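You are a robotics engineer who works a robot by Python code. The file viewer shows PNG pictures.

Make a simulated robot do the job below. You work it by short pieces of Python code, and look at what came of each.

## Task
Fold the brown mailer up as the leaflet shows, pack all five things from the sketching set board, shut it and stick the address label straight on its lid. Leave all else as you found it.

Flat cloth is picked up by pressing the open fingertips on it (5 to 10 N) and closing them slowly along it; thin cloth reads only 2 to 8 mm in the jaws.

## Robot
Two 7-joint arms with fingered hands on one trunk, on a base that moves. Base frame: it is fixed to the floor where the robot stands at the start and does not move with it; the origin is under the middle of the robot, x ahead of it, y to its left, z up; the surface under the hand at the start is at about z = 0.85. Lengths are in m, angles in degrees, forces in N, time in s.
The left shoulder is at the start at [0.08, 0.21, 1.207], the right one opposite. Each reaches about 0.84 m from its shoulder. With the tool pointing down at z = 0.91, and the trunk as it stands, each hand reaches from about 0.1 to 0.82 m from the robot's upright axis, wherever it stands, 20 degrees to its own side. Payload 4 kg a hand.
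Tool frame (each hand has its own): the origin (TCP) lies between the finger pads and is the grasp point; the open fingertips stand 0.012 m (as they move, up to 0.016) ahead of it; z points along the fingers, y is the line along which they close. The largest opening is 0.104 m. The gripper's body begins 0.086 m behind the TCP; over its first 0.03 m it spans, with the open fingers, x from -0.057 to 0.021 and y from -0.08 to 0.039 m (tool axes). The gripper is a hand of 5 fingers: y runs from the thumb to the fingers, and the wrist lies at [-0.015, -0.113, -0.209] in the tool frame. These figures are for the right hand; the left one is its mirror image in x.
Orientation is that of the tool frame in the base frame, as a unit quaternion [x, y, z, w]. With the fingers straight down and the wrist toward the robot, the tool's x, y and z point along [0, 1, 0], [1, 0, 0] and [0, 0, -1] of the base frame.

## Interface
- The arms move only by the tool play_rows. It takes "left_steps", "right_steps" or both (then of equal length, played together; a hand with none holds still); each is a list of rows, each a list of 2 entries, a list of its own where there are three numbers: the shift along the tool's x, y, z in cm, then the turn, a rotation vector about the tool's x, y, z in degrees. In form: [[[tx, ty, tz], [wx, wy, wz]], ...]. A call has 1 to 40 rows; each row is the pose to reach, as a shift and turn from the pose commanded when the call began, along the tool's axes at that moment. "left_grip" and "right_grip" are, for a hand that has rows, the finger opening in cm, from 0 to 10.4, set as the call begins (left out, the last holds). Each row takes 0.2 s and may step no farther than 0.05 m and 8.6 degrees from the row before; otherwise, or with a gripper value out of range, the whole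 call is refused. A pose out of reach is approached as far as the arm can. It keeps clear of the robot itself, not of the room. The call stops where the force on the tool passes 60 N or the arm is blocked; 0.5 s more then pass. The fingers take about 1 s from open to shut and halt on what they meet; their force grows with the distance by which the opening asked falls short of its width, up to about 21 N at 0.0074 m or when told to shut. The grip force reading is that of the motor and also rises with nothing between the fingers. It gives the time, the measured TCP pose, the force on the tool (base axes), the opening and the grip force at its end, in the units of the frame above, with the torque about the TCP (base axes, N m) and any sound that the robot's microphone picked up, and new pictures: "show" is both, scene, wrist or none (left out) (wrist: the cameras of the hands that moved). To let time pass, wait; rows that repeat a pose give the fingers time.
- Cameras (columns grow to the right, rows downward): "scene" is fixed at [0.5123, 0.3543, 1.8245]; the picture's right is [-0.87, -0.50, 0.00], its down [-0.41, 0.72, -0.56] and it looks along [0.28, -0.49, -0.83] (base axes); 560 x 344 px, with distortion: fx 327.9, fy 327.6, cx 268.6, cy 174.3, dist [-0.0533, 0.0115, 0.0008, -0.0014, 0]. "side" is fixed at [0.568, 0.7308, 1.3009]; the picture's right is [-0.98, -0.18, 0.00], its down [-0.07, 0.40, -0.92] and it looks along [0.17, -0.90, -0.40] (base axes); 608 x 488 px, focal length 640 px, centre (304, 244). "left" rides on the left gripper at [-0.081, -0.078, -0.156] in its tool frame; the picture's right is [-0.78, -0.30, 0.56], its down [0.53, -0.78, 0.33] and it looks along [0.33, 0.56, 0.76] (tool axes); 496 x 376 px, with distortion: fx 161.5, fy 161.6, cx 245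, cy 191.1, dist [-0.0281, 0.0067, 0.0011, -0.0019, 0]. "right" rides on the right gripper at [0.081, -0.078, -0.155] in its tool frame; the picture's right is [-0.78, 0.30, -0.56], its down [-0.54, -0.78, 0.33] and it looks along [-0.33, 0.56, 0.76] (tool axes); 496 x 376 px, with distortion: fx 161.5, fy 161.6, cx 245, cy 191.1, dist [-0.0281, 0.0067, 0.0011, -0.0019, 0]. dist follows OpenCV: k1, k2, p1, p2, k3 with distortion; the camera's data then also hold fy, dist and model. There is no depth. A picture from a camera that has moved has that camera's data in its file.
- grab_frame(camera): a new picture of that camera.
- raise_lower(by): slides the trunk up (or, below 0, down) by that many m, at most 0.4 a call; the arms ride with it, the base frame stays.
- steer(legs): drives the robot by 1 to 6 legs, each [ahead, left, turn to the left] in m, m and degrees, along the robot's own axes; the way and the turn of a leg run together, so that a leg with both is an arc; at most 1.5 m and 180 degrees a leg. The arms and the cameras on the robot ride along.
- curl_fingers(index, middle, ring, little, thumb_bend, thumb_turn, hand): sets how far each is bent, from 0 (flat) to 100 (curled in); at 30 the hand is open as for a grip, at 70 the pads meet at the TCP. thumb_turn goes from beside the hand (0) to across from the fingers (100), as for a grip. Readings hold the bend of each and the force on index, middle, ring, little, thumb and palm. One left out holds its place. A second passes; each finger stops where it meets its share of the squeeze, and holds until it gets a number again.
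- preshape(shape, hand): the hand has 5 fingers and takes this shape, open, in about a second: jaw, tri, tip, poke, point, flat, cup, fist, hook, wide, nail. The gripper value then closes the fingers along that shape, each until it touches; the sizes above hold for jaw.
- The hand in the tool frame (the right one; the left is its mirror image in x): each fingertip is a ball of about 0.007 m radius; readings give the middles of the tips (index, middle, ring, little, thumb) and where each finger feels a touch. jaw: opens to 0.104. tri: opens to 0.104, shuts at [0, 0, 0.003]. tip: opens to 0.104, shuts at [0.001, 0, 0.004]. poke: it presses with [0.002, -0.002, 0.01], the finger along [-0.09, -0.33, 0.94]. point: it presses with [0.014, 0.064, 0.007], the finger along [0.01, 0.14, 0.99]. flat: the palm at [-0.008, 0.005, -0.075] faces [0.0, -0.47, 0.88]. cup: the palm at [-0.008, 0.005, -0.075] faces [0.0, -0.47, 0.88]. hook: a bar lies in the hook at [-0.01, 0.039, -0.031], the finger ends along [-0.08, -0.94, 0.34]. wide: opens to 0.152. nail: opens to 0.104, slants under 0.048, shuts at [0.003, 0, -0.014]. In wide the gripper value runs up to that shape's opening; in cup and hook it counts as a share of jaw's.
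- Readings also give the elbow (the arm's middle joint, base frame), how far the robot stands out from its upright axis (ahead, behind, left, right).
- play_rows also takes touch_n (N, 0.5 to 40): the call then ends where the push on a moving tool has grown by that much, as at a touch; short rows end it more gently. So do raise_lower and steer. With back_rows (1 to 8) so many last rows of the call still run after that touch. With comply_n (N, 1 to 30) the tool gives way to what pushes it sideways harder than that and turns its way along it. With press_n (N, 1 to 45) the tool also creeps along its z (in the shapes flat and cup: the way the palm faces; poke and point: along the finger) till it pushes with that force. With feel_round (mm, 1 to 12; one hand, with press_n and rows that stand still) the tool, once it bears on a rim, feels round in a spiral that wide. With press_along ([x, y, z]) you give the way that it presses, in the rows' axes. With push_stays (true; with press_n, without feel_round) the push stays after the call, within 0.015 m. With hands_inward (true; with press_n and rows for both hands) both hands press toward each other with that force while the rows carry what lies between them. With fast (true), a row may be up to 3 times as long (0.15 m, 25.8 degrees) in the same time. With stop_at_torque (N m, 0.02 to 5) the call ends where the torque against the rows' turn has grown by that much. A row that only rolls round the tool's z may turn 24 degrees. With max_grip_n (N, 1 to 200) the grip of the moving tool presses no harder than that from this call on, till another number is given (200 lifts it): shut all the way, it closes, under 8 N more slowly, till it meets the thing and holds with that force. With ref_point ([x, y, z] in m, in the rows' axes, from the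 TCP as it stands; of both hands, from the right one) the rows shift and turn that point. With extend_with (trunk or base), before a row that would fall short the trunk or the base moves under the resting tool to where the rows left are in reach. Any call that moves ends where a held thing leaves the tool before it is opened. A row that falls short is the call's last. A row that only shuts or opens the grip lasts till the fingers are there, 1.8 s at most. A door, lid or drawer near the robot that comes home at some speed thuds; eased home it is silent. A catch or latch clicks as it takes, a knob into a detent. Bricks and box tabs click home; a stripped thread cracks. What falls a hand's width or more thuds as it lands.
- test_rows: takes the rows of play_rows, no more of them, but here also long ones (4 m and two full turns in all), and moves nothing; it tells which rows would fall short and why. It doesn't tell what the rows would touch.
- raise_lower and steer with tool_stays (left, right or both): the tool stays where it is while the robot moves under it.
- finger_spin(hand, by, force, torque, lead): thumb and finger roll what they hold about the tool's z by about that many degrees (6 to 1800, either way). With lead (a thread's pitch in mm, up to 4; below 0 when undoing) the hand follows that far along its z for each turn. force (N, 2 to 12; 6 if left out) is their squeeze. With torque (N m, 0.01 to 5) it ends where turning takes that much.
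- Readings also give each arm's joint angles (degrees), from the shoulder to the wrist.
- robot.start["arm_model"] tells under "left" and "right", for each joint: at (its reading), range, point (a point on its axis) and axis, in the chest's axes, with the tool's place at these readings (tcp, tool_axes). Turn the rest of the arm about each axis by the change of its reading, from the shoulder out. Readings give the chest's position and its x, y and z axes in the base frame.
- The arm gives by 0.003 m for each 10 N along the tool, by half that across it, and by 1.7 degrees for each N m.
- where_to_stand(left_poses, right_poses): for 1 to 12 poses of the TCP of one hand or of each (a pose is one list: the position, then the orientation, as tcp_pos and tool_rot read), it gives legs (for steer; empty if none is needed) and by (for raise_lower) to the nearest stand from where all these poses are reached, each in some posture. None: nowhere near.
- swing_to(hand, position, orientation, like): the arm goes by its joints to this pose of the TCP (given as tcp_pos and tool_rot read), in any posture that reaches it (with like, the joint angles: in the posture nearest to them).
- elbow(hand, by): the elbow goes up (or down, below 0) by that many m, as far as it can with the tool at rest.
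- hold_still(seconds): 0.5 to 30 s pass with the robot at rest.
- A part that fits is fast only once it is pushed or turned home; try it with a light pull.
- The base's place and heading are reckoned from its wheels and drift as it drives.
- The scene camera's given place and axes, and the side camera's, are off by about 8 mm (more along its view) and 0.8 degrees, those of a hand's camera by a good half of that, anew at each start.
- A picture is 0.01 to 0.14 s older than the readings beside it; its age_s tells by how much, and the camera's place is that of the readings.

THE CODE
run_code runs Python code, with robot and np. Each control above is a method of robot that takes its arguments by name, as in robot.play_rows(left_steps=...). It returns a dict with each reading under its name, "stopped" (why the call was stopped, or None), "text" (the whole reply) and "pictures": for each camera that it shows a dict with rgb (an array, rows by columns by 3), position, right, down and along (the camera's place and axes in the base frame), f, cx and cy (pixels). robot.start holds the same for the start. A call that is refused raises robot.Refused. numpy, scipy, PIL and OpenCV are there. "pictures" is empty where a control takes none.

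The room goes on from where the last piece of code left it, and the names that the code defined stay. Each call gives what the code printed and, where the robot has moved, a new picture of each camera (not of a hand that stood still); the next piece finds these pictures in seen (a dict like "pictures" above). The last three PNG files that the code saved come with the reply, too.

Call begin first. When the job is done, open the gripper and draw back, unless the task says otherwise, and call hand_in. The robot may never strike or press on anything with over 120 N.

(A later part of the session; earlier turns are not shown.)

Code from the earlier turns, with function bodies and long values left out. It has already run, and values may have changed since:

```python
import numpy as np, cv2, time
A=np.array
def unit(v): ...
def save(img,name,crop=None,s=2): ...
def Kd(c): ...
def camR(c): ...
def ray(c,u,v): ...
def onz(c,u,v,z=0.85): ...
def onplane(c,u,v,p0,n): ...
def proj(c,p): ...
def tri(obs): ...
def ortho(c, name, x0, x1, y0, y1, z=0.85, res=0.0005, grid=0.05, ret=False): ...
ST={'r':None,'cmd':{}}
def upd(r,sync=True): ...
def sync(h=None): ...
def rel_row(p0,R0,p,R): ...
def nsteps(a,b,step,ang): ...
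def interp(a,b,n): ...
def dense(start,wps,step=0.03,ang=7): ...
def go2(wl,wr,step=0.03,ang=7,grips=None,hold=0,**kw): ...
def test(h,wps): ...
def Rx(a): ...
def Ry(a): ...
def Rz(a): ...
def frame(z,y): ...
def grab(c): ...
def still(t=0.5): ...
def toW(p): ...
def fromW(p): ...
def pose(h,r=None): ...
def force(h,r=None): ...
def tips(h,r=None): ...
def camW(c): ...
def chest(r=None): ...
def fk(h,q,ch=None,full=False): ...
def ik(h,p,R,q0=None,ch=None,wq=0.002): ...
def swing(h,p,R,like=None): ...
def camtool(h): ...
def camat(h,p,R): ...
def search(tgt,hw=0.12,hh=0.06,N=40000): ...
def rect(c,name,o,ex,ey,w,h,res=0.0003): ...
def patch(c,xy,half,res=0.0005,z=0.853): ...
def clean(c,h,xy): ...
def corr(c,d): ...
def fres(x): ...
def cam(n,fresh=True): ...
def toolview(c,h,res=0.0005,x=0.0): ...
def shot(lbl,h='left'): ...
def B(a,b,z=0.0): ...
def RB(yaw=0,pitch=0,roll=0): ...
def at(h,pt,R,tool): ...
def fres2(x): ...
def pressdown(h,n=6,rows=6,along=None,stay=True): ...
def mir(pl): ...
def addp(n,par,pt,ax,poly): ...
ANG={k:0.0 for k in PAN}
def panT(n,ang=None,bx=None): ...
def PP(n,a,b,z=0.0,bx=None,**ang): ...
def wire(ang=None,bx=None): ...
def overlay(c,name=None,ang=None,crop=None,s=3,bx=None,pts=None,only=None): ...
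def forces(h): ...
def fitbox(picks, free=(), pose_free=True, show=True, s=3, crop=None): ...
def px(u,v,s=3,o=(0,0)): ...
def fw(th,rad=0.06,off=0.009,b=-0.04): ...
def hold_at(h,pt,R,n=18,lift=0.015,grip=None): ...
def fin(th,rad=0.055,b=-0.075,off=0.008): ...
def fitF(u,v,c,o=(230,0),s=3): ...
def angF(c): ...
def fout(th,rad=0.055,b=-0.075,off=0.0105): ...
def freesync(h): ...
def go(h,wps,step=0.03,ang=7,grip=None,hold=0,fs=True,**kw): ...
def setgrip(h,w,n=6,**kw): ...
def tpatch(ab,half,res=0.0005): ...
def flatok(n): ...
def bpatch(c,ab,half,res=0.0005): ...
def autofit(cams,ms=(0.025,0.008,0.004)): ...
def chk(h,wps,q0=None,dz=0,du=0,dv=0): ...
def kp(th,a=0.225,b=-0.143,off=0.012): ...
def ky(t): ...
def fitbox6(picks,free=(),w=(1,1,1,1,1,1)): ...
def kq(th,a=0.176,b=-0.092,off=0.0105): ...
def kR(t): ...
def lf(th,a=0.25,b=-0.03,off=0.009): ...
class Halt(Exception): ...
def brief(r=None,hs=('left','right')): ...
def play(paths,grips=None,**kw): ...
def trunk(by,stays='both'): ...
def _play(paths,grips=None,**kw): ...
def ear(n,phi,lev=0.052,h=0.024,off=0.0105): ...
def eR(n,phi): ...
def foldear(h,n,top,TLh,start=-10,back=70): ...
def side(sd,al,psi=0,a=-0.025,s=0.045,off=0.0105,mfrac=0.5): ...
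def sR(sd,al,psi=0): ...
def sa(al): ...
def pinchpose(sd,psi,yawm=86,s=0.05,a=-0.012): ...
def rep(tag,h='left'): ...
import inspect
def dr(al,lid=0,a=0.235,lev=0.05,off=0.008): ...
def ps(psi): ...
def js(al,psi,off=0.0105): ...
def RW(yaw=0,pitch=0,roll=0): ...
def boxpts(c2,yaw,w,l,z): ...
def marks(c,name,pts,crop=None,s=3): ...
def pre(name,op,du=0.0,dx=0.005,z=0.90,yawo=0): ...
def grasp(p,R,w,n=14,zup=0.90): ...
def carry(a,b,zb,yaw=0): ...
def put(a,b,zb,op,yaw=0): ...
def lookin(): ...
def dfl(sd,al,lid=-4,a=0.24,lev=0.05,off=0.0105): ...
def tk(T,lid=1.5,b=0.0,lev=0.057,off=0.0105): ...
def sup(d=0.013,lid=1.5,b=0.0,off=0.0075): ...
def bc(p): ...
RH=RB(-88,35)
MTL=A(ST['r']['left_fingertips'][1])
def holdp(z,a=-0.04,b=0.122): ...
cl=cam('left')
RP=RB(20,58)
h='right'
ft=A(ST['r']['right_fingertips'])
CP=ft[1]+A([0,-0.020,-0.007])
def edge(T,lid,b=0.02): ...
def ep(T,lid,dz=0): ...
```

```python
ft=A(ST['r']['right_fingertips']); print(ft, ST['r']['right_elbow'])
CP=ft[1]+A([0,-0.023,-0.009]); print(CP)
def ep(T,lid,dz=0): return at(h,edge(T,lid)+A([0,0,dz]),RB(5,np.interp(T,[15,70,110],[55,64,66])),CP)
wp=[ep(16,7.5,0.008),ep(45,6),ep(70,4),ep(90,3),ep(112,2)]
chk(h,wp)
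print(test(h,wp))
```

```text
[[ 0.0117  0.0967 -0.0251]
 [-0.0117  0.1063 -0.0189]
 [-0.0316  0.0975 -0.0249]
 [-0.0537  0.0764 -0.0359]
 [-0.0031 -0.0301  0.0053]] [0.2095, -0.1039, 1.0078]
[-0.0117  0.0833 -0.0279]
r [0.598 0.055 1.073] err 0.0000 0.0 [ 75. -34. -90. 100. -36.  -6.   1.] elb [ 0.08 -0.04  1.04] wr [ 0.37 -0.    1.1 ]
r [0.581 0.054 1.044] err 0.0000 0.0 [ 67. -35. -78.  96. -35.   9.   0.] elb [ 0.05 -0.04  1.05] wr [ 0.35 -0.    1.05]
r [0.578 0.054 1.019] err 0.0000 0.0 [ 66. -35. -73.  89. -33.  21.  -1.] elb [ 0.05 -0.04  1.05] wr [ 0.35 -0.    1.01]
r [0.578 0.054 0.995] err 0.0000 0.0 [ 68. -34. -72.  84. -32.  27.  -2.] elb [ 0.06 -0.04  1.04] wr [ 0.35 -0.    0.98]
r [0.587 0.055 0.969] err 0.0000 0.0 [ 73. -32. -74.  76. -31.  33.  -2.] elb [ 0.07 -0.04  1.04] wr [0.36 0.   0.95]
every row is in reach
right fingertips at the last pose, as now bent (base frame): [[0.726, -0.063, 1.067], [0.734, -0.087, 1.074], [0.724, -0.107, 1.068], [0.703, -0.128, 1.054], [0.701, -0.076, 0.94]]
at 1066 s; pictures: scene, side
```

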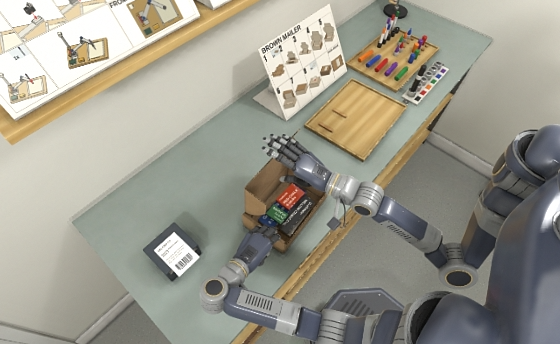

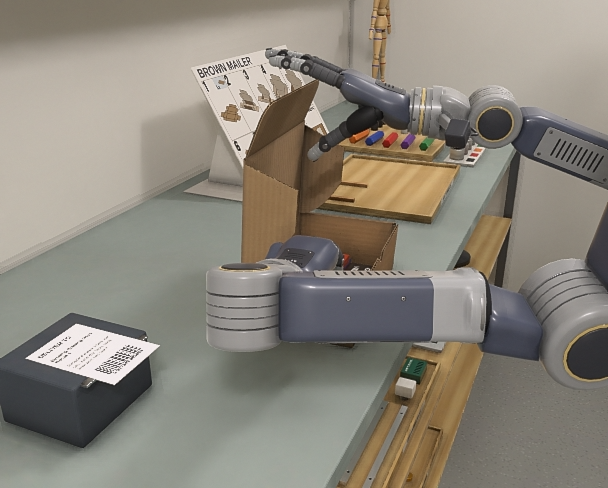

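```python
go(h,[ep(16,7.5,0.006)],step=0.008,hold=1); rep('above',h)
for T,l in ((16,7.5),(28,7),(38,6.5),(48,6),(60,5)):
    go(h,[ep(T,l)],step=0.003,ang=1.5,hold=2); rep('T%d'%T,h)
an={'T':60,'lid':5}
overlay(cam('right'),'r.png',ang=an,s=3,crop=(120,60,400,340)); overlay(cam('left'),'l.png',ang=an,s=3,crop=(40,20,320,300)); overlay(cam('side'),'s.png',ang=an,s=3,crop=(200,20,500,380)); brief()
```

```text
above 0.1156 [ 0.8 -0.2  1.2] [0.0, 0.0, 0.1, 0.6, 0.1, 0.0] idx [0.049 0.042 0.312] thumb [0.002 0.023 0.191]
T16 0.1157 [-0.8 -0.2  2.8] [1.8, 0.0, 1.5, 0.1, 0.1, 0.0] idx [0.052 0.043 0.303] thumb [0.006 0.025 0.183]
T28 0.1169 [-1.   0.4  4.9] [4.4, 0.1, 0.7, 0.1, 0.0, 0.0] idx [0.038 0.045 0.299] thumb [-0.003  0.025  0.176]
T38 0.1165 [-1.4 -0.5  6. ] [1.7, 0.1, 5.5, 0.0, 0.0, 0.0] idx [0.029 0.047 0.295] thumb [-0.008  0.027  0.17 ]
T48 0.1197 [-1.9 -0.   6.7] [2.3, 0.5, 3.4, 0.0, 0.0, 0.1] idx [0.022 0.046 0.289] thumb [-0.011  0.028  0.16 ]
T60 0.1186 [-1.6 -0.3  4.6] [0.8, 0.2, 3.7, 0.0, 0.0, 0.0] idx [0.017 0.046 0.277] thumb [-0.013  0.028  0.147]
left p [0.5193 0.1652 0.926 ] F [-0.4  0.1  9.1] w 0.039 ff [0.0, 8.8, 0.0, 0.0, 0.1, 0.0] q [13, 24, 15, 68, 66, -109, -95] touch [[0.532, 0.138, 0.931]]
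right p [0.5779 0.0555 1.0301] F [-1.6 -0.3  4.6] w 0.1186 ff [0.8, 0.2, 3.7, 0.0, 0.0, 0.0] q [66, -38, -73, 92, -38, 18, 2] touch [[0.599, 0.072, 1.124], [0.603, 0.028, 1.124]]
at 1076 s; pictures: scene, right, side, r.png, l.png, s.png
```

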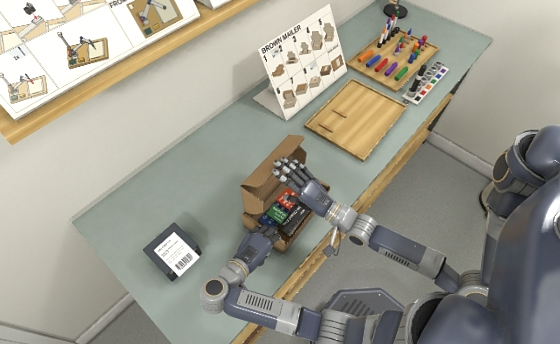

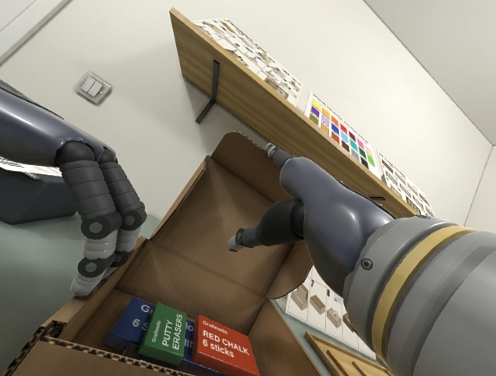

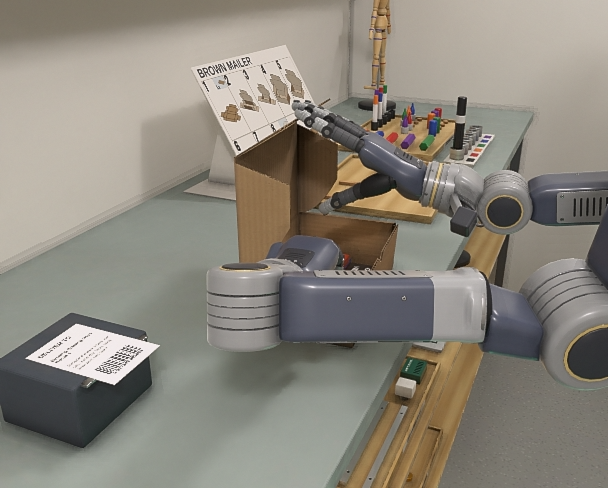

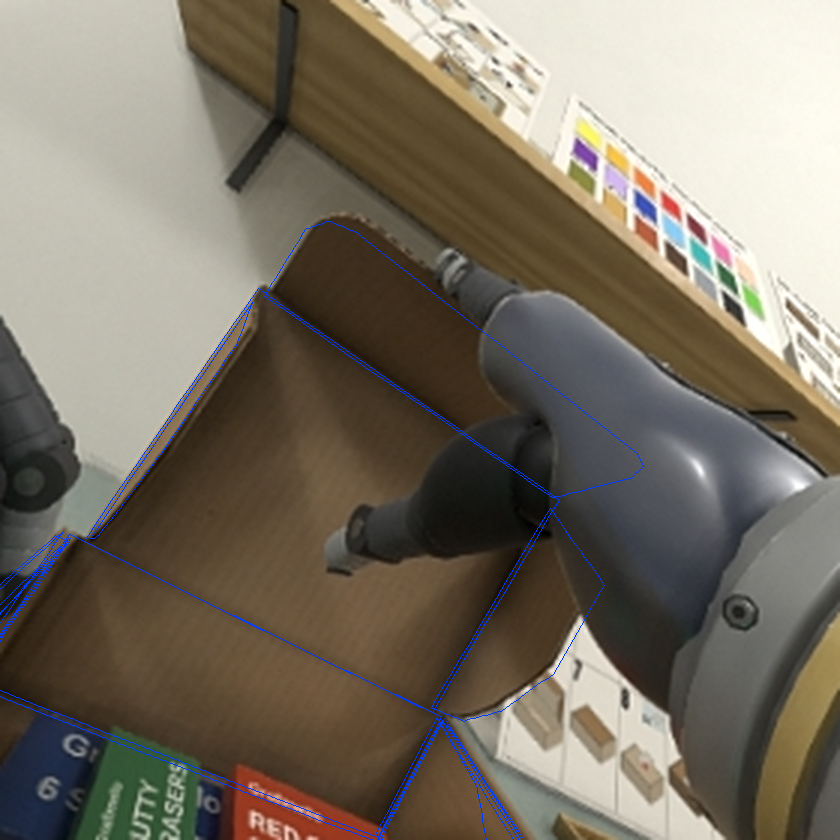

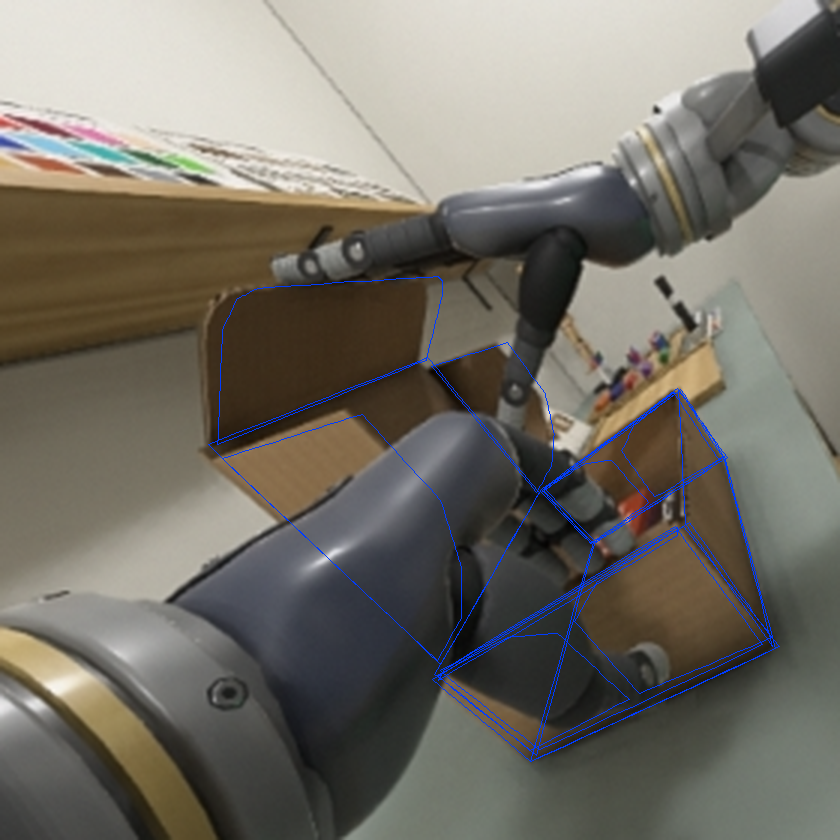

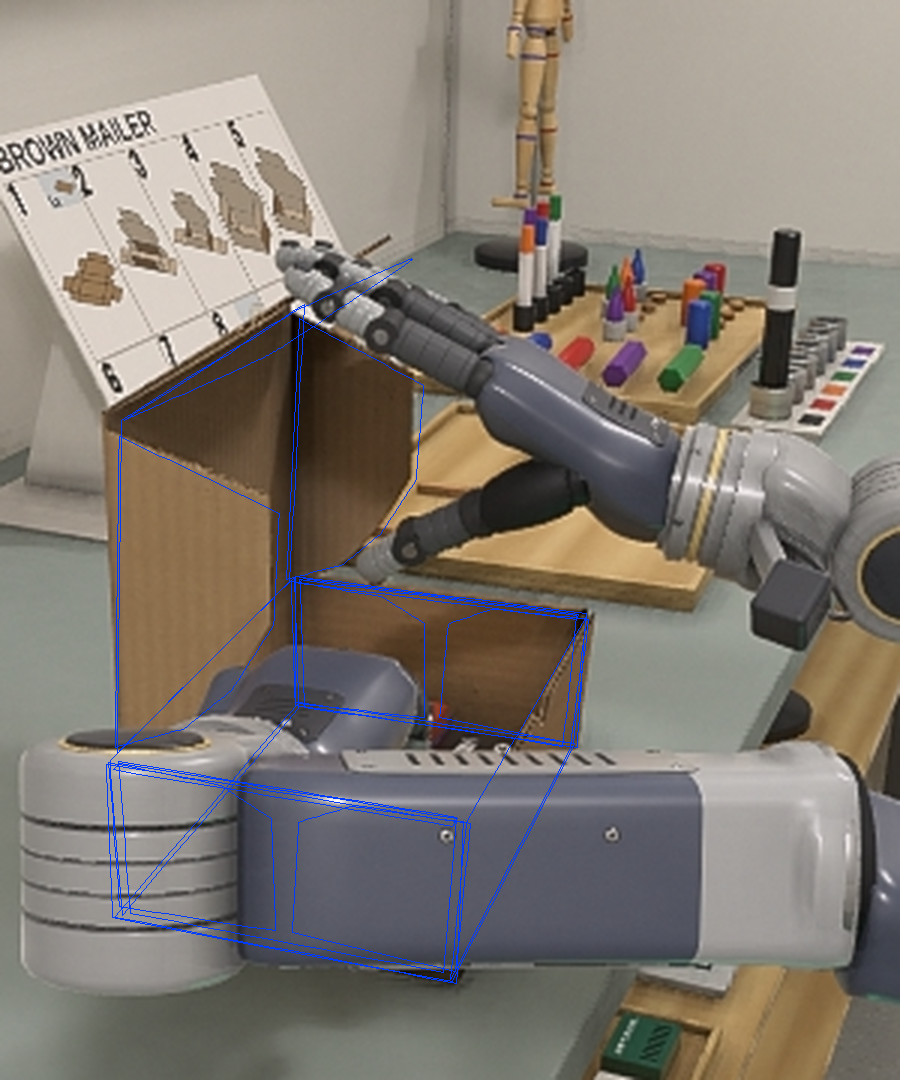

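```python
CP0=CP.copy()
for T,l,s_ in ((68,5,0.003),(76,5,0.006),(85,5,0.008),(95,5,0.009)):
    CP=CP0-s_*A([0,0.76,0.65])
    go(h,[ep(T,l)],step=0.003,ang=1.5,hold=2); rep('T%d'%T,h)
an={'T':95,'lid':0}
overlay(cam('right'),'r.png',ang=an,s=3,crop=(120,60,400,340)); overlay(cam('left'),'l.png',ang=an,s=3,crop=(40,20,320,300)); overlay(cam('side'),'s.png',ang=an,s=3,crop=(200,20,500,380)); brief()
```

```text
T68 0.116 [-2.  -0.1  4.5] [0.8, 0.3, 3.1, 0.0, 0.0, 0.0] idx [0.016 0.045 0.266] thumb [-0.011  0.028  0.139]
T76 0.1196 [-1.5 -0.4  4. ] [0.1, 4.2, 0.0, 0.0, 0.0, 0.1] idx [0.013 0.047 0.26 ] thumb [-0.011  0.03   0.13 ]
T85 0.1193 [-1.9 -0.1  3.4] [0.0, 0.3, 3.2, 0.0, 0.0, 0.1] idx [0.015 0.045 0.25 ] thumb [-0.01   0.027  0.119]
T95 0.1172 [-1.2 -0.5  2.1] [0.5, 0.0, 2.6, 0.0, 0.0, 0.1] idx [0.017 0.046 0.234] thumb [-0.007  0.028  0.106]
left p [0.5192 0.1652 0.9261] F [-0.2 -0.3  9. ] w 0.0386 ff [0.0, 8.8, 0.0, 0.0, 0.1, 0.0] q [13, 24, 15, 68, 66, -109, -95] touch [[0.532, 0.14, 0.93]]
right p [0.5824 0.0555 0.9888] F [-1.2 -0.5  2.1] w 0.1172 ff [0.5, 0.0, 2.6, 0.0, 0.0, 0.1] q [70, -36, -71, 82, -37, 30, 1] touch [[0.603, 0.071, 1.086], [0.607, 0.026, 1.086]]
at 1083 s; pictures: scene, right, side, r.png, l.png, s.png
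```

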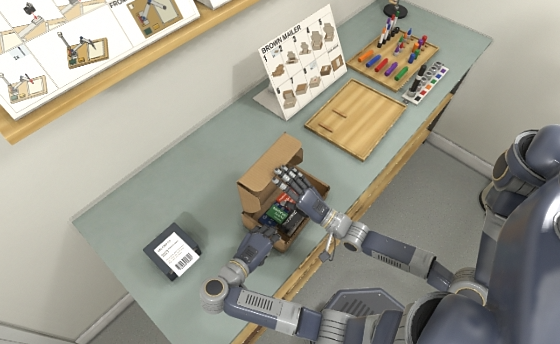

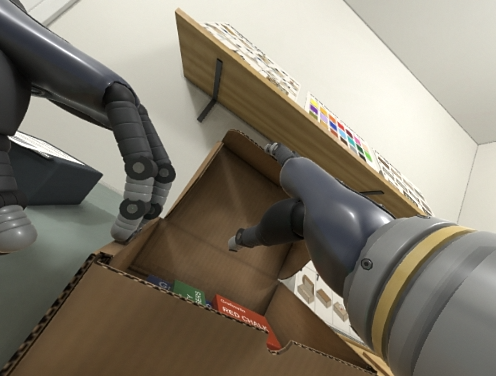

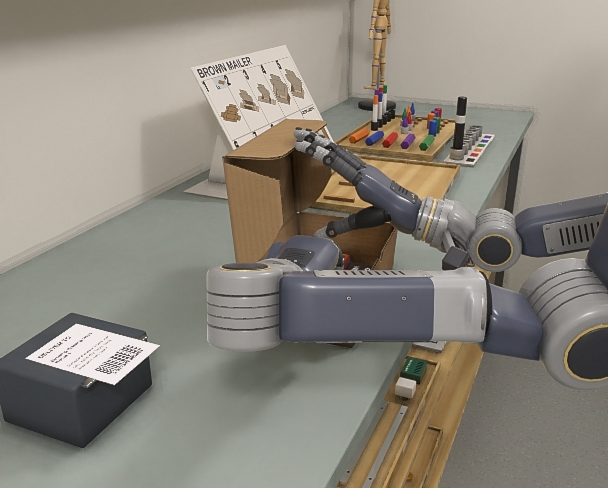

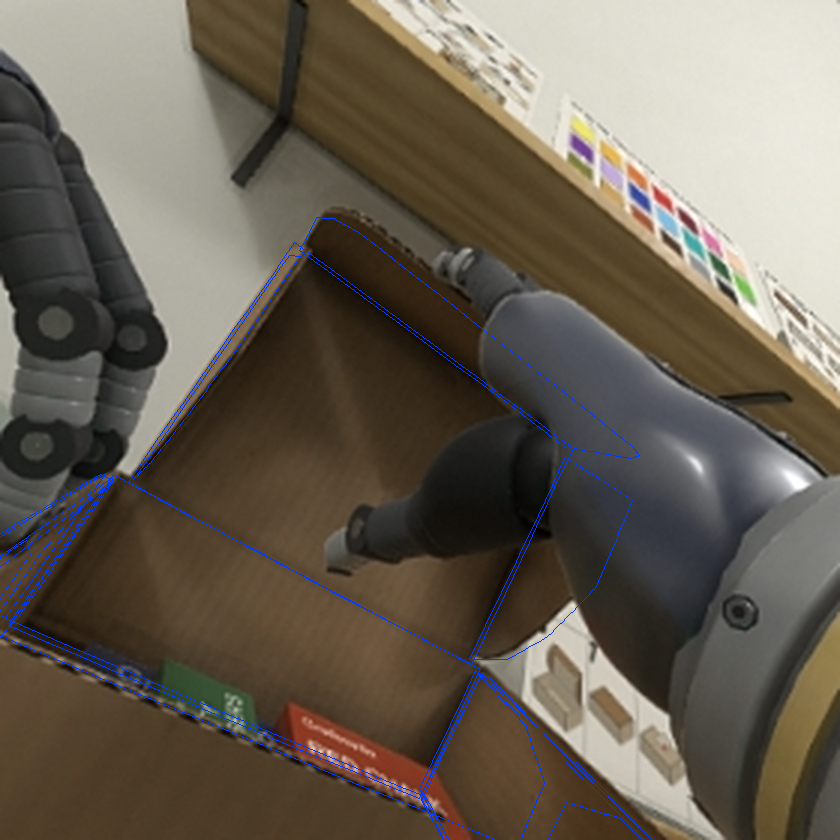

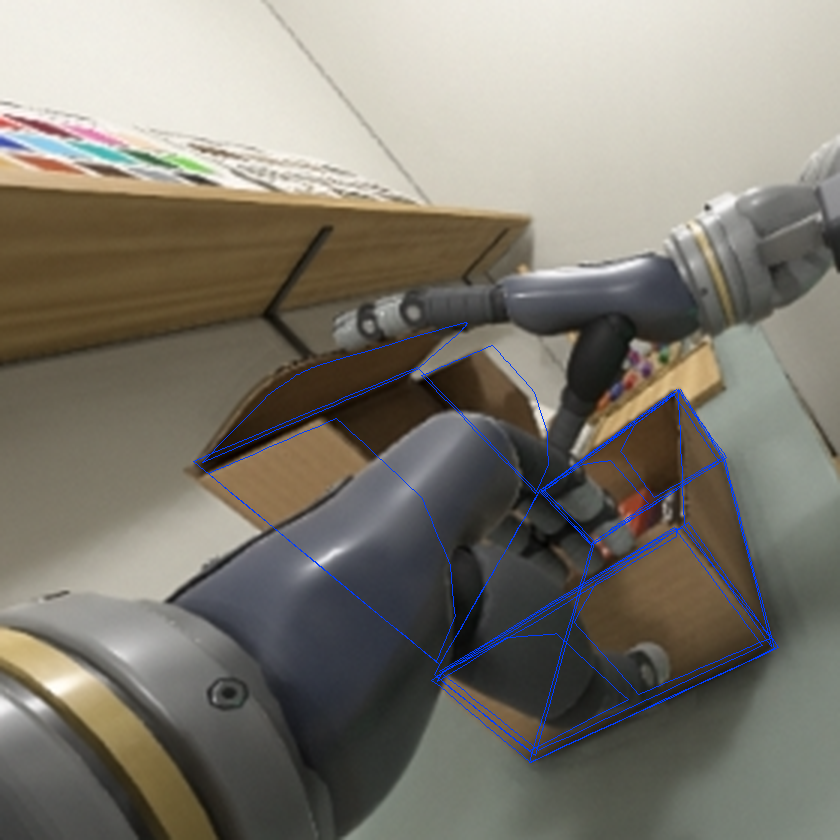

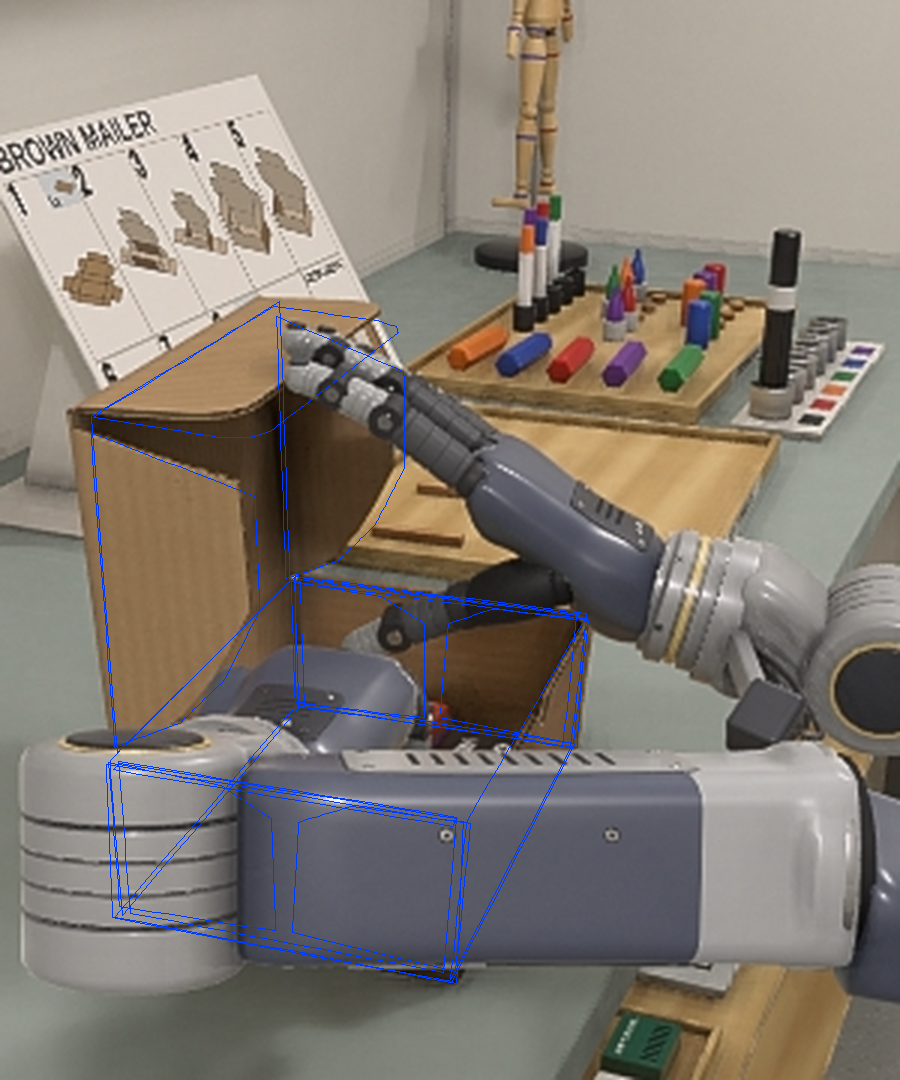

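```python
for T,l in ((103,5),(110,5)):
    go(h,[ep(T,l)],step=0.003,ang=1.5,hold=2); rep('T%d'%T,h)
c1=cam('side')
go(h,[ep(T,5) for T in (100,90,80,70,60)]+[ep(55,5,0.012)],step=0.005,ang=2,hold=1); rep('rel',h)
p,R=pose(h)
go(h,[(p+A([-0.05,-0.01,0.04]),R),(A([0.49,-0.05,1.12]),RB(15,35))],step=0.02,ang=5)
upd(robot.preshape(shape='jaw',hand=h)); setgrip(h,7,6)
an={'T':68,'lid':4}
overlay(c1,'s0.png',ang={'T':107,'lid':-4},s=3,crop=(200,60,450,300))
overlay(cam('right'),'r.png',ang=an,s=3,crop=(60,100,340,376)); overlay(cam('side'),'s.png',ang=an,s=3,crop=(200,60,450,300)); brief(); print(ST['r']['right_elbow'])
```

```text
T103 0.1133 [-1.5 -0.1  2.1] [0.8, 0.9, 0.5, 0.0, 0.0, 0.1] idx [0.022 0.044 0.22 ] thumb [-0.004  0.027  0.096]
T110 0.116 [-1.4 -1.2  2.2] [0.1, 2.8, 0.0, 0.0, 0.0, 0.1] idx [0.022 0.045 0.216] thumb [-0.001  0.028  0.088]
rel 0.1158 [-0.8  0.   0. ] [0.1, 0.0, 0.0, 0.0, 0.1, 0.0] idx [0.03  0.046 0.29 ] thumb [-0.002  0.028  0.165]
['right hand out of reach, approached as far as the arm can: row 10 (row 10: joint 5 at its end (1 is at the shoulder); short by 0.017 m and 5.0 degrees)']
Traceback (most recent call last):
  File "code138", line 6, in <module>
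    go(h,[(p+A([-0.05,-0.01,0.04]),R),(A([0.49,-0.05,1.12]),RB(15,35))],step=0.02,ang=5)
    ~~^^^^^^^^^^^^^^^^^^^^^^^^^^^^^^^^^^^^^^^^^^^^^^^^^^^^^^^^^^^^^^^^^^^^^^^^^^^^^^^^^^
  File "code50", line 5, in play
    if oor: print(oor); sync_all=[sync(h) for h in paths]; raise Halt()
                                                           ^^^^^^^^^^^^
Halt
at 1096 s; pictures: scene, right, side
```

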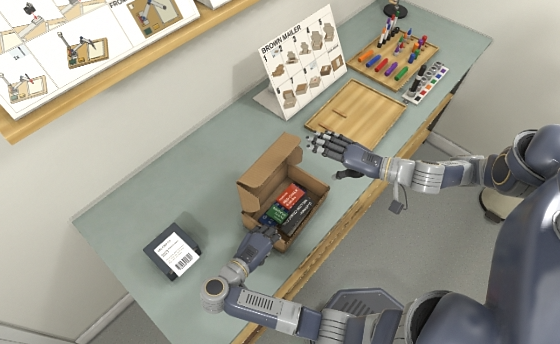

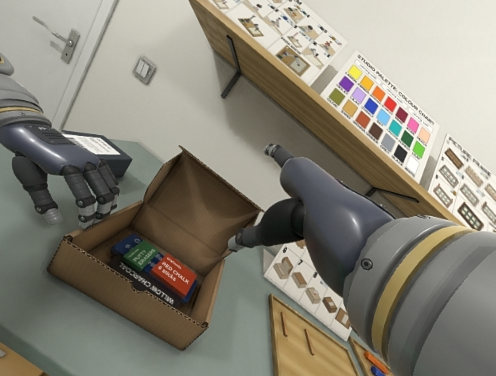

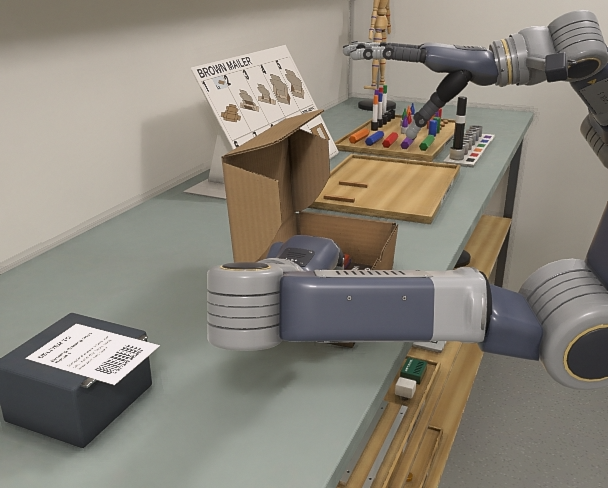

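```python
upd(robot.preshape(shape='jaw',hand=h)); setgrip(h,7,6)
brief(); print(ST['r']['right_elbow'], robot.start['arm_model']['right']['range'])
an={'T':68,'lid':-2}
overlay(c1,'s0.png',ang={'T':107,'lid':-4},s=3,crop=(200,60,450,300))
overlay(cam('right'),'r.png',ang=an,s=3,crop=(20,100,300,376)); overlay(cam('side'),'s.png',ang=an,s=3,crop=(200,60,450,300))
```

```text
left p [0.5196 0.1647 0.9261] F [0.6 0.6 8.9] w 0.0389 ff [0.1, 9.2, 0.1, 0.0, 0.1, 0.1] q [13, 24, 15, 69, 66, -109, -95] touch [[0.532, 0.137, 0.932]]
right p [ 0.4999 -0.0347  1.1147] F [ 0.3 -0.1  0.1] w 0.0686 ff [0.0, 0.0, 0.1, 0.1, 0.0, 0.0] q [59, 35, -103, 135, 164, 66, -132] touch []
[0.249, -0.3888, 1.0461] [[-107.0, 107.0], [-66.0, 124.0], [-147.0, 147.0], [2.0, 147.0], [-164.0, 164.0], [-115.0, 115.0], [-172.0, 172.0]]
at 1099 s; pictures: scene, right, side, s0.png, r.png, s.png
```

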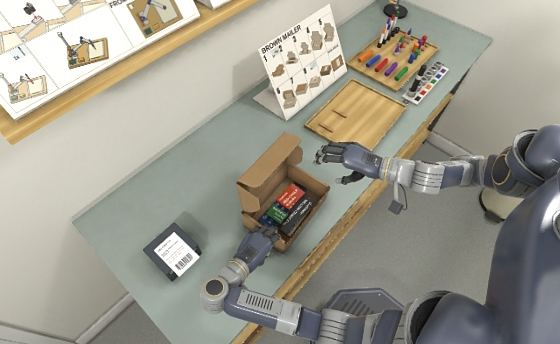

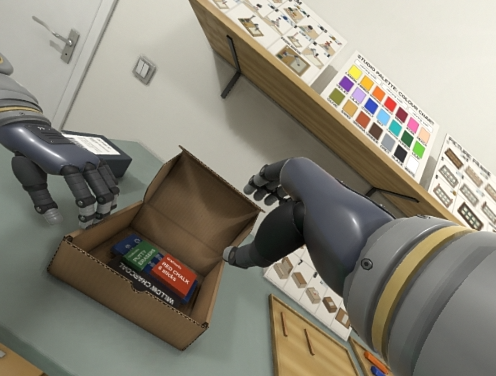

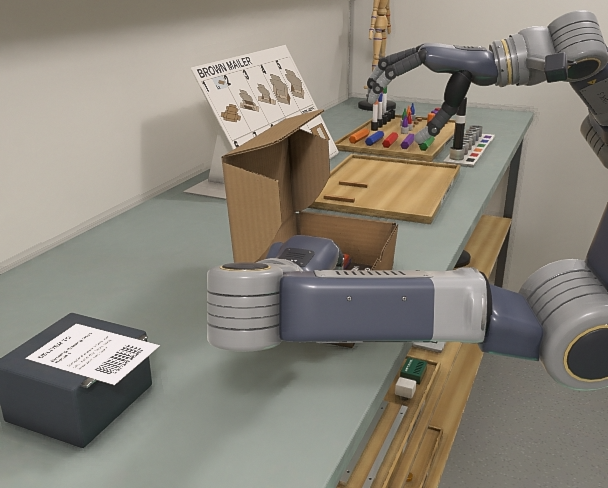

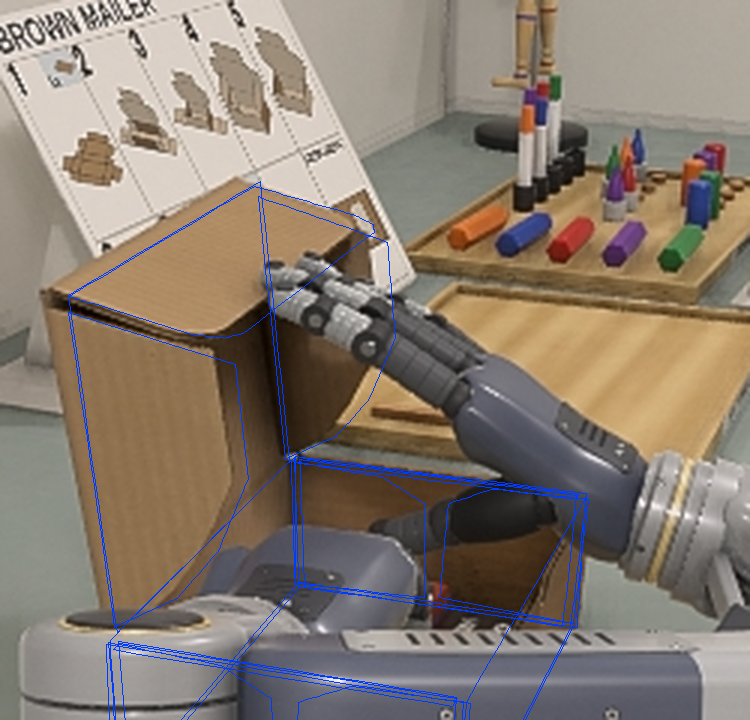

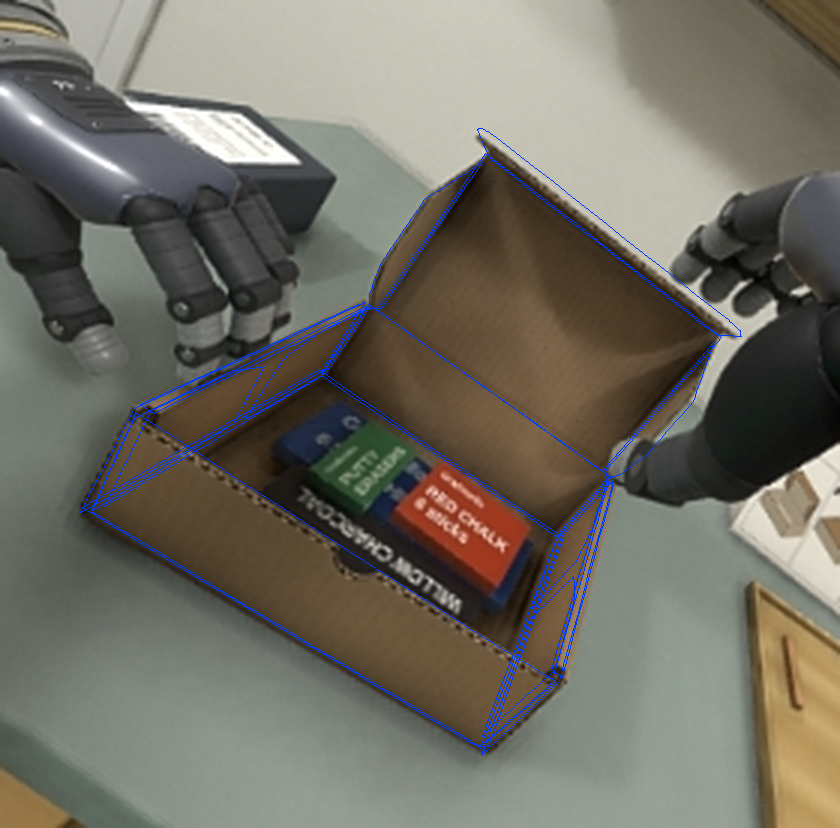

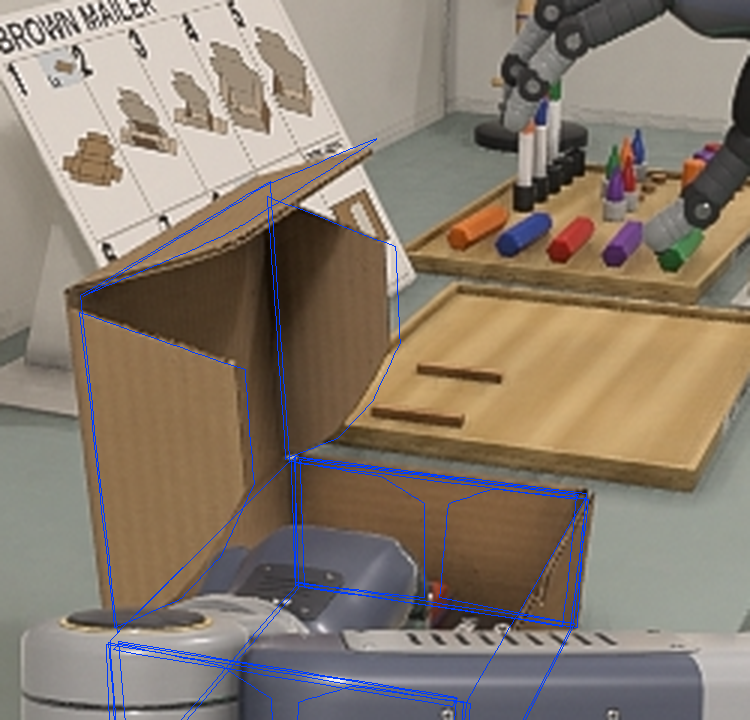

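```python
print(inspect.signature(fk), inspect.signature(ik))
p,R=pose(h); q=A(ST['r']['right_joint angles'])
cands=[(A([0.50,-0.2,1.16]),RB(10,50)),(A([0.52,-0.35,1.2]),RB(0,60)),(A([0.50,-0.30,1.22]),RB(10,70))]
for c_ in cands: print(test(h,[c_]))
chk(h,cands)
```

```text
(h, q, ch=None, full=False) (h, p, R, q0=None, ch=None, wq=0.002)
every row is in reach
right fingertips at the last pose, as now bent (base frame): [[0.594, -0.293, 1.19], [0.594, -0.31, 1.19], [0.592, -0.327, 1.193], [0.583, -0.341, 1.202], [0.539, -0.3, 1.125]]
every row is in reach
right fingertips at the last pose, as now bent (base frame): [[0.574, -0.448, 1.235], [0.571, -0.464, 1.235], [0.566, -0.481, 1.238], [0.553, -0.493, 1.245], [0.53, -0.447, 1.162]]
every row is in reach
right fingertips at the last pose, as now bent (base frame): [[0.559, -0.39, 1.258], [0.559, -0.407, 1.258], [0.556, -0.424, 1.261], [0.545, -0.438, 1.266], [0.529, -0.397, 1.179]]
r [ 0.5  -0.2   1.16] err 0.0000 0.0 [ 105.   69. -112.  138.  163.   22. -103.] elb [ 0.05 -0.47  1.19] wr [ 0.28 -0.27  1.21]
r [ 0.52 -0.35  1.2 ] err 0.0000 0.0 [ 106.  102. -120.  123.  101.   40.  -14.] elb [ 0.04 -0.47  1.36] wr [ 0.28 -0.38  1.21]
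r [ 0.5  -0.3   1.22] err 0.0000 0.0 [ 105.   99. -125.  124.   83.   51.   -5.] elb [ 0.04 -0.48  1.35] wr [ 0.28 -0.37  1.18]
at 1099 s; pictures: scene, side
```

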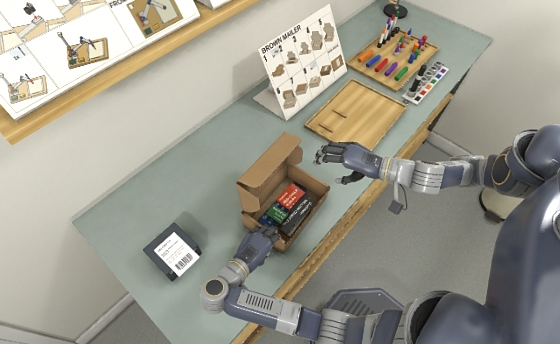

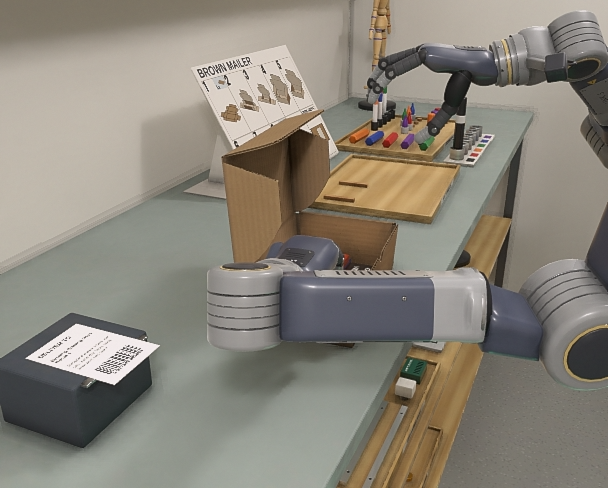

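```python
tg=(A([0.52,-0.2,1.16]),RB(10,30))
qt,e,ea,_=ik(h,*tg,A([0,20,0,120,10,-60,0.]))
print(np.round(qt),e,ea)
for t in np.linspace(0,1,11):
    o=fk(h,q+(qt-q)*t,full=True) 
    print(round(t,1),[np.round(x,2).tolist() if np.ndim(x)==1 else '' for x in o][:1], np.round(o[2][3],2) if len(o)>2 else '', np.round(o[2][5],2) if len(o)>2 else '')
```

```text
[ 14.  22.   6. 133.  31. -93. -16.] 1.891397231800299e-07 6.63772554078074e-05
0.0 [[0.5, -0.03, 1.12]] [ 0.21 -0.36  1.05] [ 0.29 -0.12  1.21]
0.1 [[0.52, -0.03, 1.24]] [ 0.22 -0.35  1.04] [ 0.3  -0.12  1.22]
0.2 [[0.51, -0.03, 1.34]] [ 0.23 -0.33  1.03] [ 0.31 -0.13  1.24]
0.3 [[0.47, -0.03, 1.41]] [ 0.23 -0.32  1.03] [ 0.32 -0.14  1.26]
0.4 [[0.44, -0.02, 1.43]] [ 0.23 -0.3   1.02] [ 0.33 -0.16  1.27]
0.5 [[0.43, -0.01, 1.43]] [ 0.24 -0.29  1.02] [ 0.33 -0.17  1.28]
0.6 [[0.44, -0.01, 1.4]] [ 0.24 -0.27  1.02] [ 0.34 -0.19  1.29]
0.7 [[0.48, -0.03, 1.35]] [ 0.24 -0.26  1.01] [ 0.34 -0.21  1.29]
0.8 [[0.51, -0.07, 1.29]] [ 0.24 -0.25  1.01] [ 0.34 -0.23  1.29]
0.9 [[0.53, -0.13, 1.23]] [ 0.23 -0.23  1.01] [ 0.33 -0.25  1.29]
1.0 [[0.52, -0.2, 1.16]] [ 0.23 -0.22  1.  ] [ 0.33 -0.27  1.28]
at 1099 s; pictures: none, as the robot has not moved
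```

```python
swing(h,*tg,like=[float(x) for x in qt]); sync(h); brief()
ANG.update(T=75,lid=-3.5)
overlay(cam('side'),'s.png',s=3,crop=(200,60,450,380))
```

```text
left p [0.5194 0.1646 0.9261] F [ 0.7 -0.4  9.5] w 0.0389 ff [0.1, 9.2, 0.0, 0.0, 0.0, 0.0] q [13, 23, 15, 69, 66, -109, -95] touch [[0.532, 0.138, 0.932]]
right p [ 0.5196 -0.2011  1.1592] F [-0.7  0.2 -0.4] w 0.0686 ff [0.0, 0.0, 0.0, 0.0, 0.0, 0.0] q [15, 22, 6, 134, 31, -94, -16] touch []
at 1103 s; pictures: scene, right, side, s.png
```

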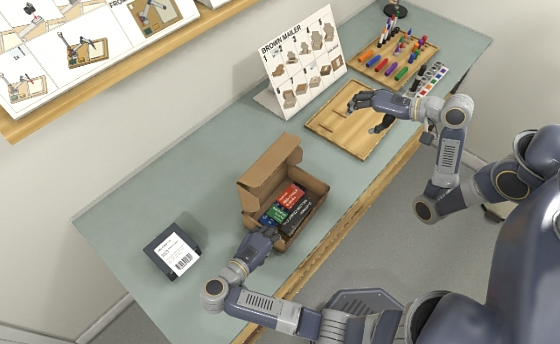

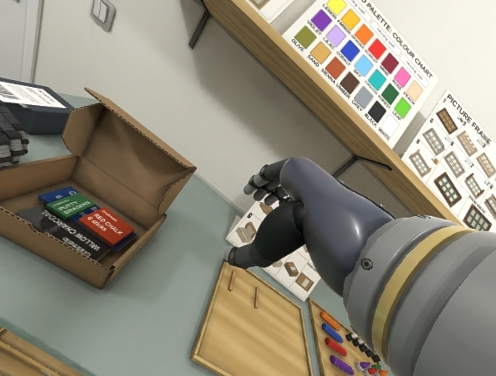

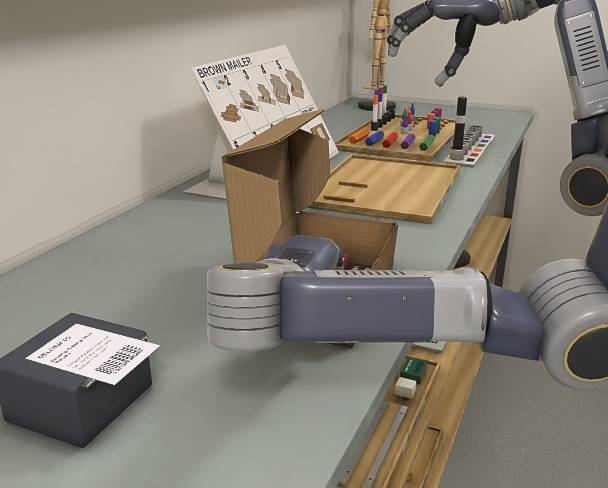

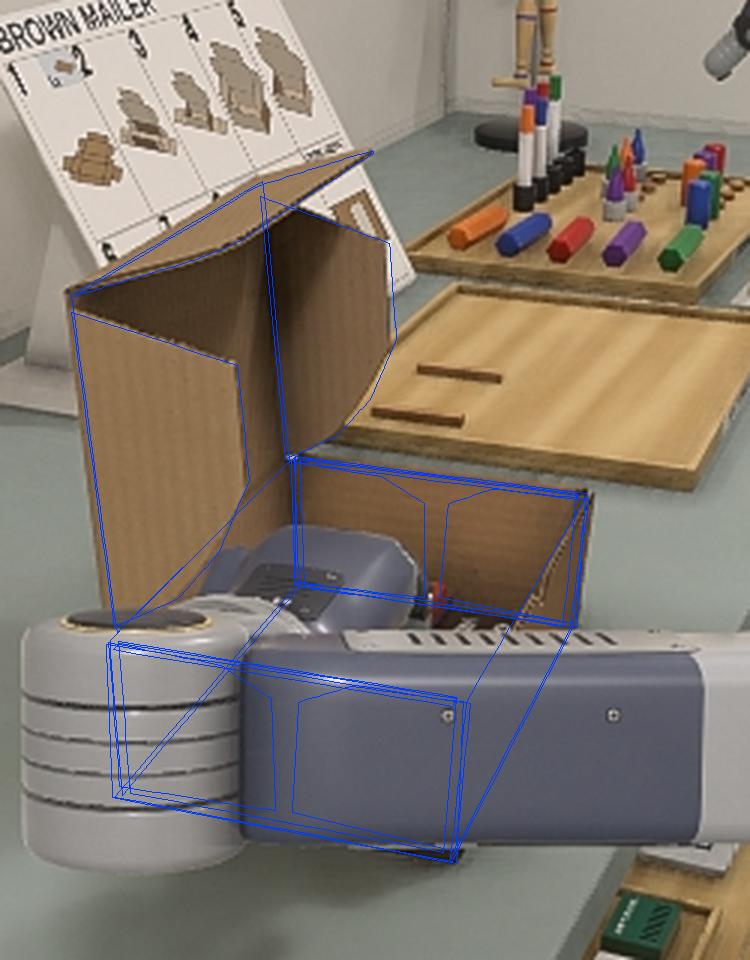

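```python
pressdown('left',13,6); rep('hold','left')
BC=0.04
def lidpt(th,s=0.025,off=0.0105,b=None): return PP('lid',0.3095-s,BC if b is None else b,-off,lid=th)
def mt(op): return A([-0.011,(op/100+0.015)/2,0.004])
def lp(th,op,pitch,s=0.025,off=0.0105,yaw=0): return at(h,lidpt(th,s,off),RB(yaw,pitch),mt(op))
wp=[lp(-3.5,10.4,5,s=-0.06,off=0.025),lp(-3.5,10.4,5,off=0.022),lp(20,10.4,5),lp(47,10.4,5),lp(47,4.2,20),lp(71,4.2,44),lp(92,7,40)]
chk(h,wp)
go(h,[(A([0.56,-0.08,1.19]),RB(5,15)),wp[0]],step=0.025,grip=10.4)
go(h,[wp[1]],step=0.012,hold=1); rep('behind',h)
for ths in ((-3.5,2,8),(14,20,26)):
    go(h,[lp(t,10.4,5) for t in ths],step=0.005,hold=2); rep('lid%d'%ths[-1],h)
an={'lid':26}
overlay(cam('right'),'r.png',ang=an,s=2); overlay(cam('side'),'s.png',ang=an,s=3,crop=(200,60,450,380)); overlay(cam('scene'),'c.png',ang=an,s=6,crop=(215,115,375,275)); brief()
```

```text
hold 0.0392 [-0.1  1.1 11.6] [0.1, 12.8, 0.1, 0.0, 0.0, 0.1] idx [-0.059  0.122  0.083] thumb [-0.054  0.166  0.053]
r [0.646 0.08  1.138] err 0.0000 0.0 [-24.  60. -16.  74.  -7. -96.  29.] elb [ 0.37 -0.1   1.12] wr [0.52 0.05 1.34]
r [0.635 0.079 1.054] err 0.0000 0.0 [-22.  48. -20.  77.  -8. -88.  33.] elb [ 0.34 -0.12  1.08] wr [0.51 0.05 1.25]
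r [0.571 0.074 1.053] err 0.0000 0.0 [-23.  41. -22.  91. -11. -96.  35.] elb [ 0.31 -0.13  1.05] wr [0.44 0.05 1.25]
r [0.519 0.07  1.025] err 0.0000 0.0 [-25.  31. -25. 100. -16. -98.  39.] elb [ 0.27 -0.15  1.02] wr [0.39 0.04 1.22]
r [0.55  0.072 1.021] err 0.0000 0.0 [-22.  24. -29. 100. -28. -80.  43.] elb [ 0.24 -0.17  1.01] wr [0.37 0.04 1.18]
r [0.523 0.07  0.967] err 0.0000 0.0 [-24.   1. -32.  95. -73. -54.  76.] elb [ 0.13 -0.21  0.99] wr [0.3  0.04 1.04]
r [0.499 0.068 0.915] err 0.0000 0.0 [-25.  -2. -33.  90. -76. -53.  82.] elb [ 0.12 -0.22  0.99] wr [0.28 0.03 1.  ]
behind 0.0986 [ 0.1 -0.3  1. ] [0.2, 0.0, 0.1, 0.0, 0.1, 0.0] idx [0.113 0.059 0.204] thumb [-0.004  0.051  0.195]
lid8 0.0987 [ 0.6  0.3 -0.1] [0.8, 0.1, 0.0, 0.1, 0.0, 0.0] idx [0.076 0.057 0.206] thumb [-0.041  0.051  0.197]
lid26 0.0972 [1.  0.3 0.8] [1.4, 0.0, 0.0, 0.1, 0.0, 0.0] idx [0.037 0.058 0.197] thumb [-0.079  0.051  0.189]
left p [0.5191 0.1662 0.9259] F [-0.9  0.1 13.1] w 0.0387 ff [0.0, 13.2, 0.1, 0.0, 0.1, 0.1] q [13, 24, 15, 68, 66, -110, -96] touch [[0.531, 0.14, 0.931]]
right p [0.5591 0.0738 1.0491] F [1.  0.3 0.8] w 0.0972 ff [1.4, 0.0, 0.0, 0.1, 0.0, 0.0] q [-26, 39, -20, 94, -14, -97, 35] touch [[0.6, 0.085, 1.073]]
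at 1116 s; pictures: scene, right, side, r.png, s.png, c.png
```

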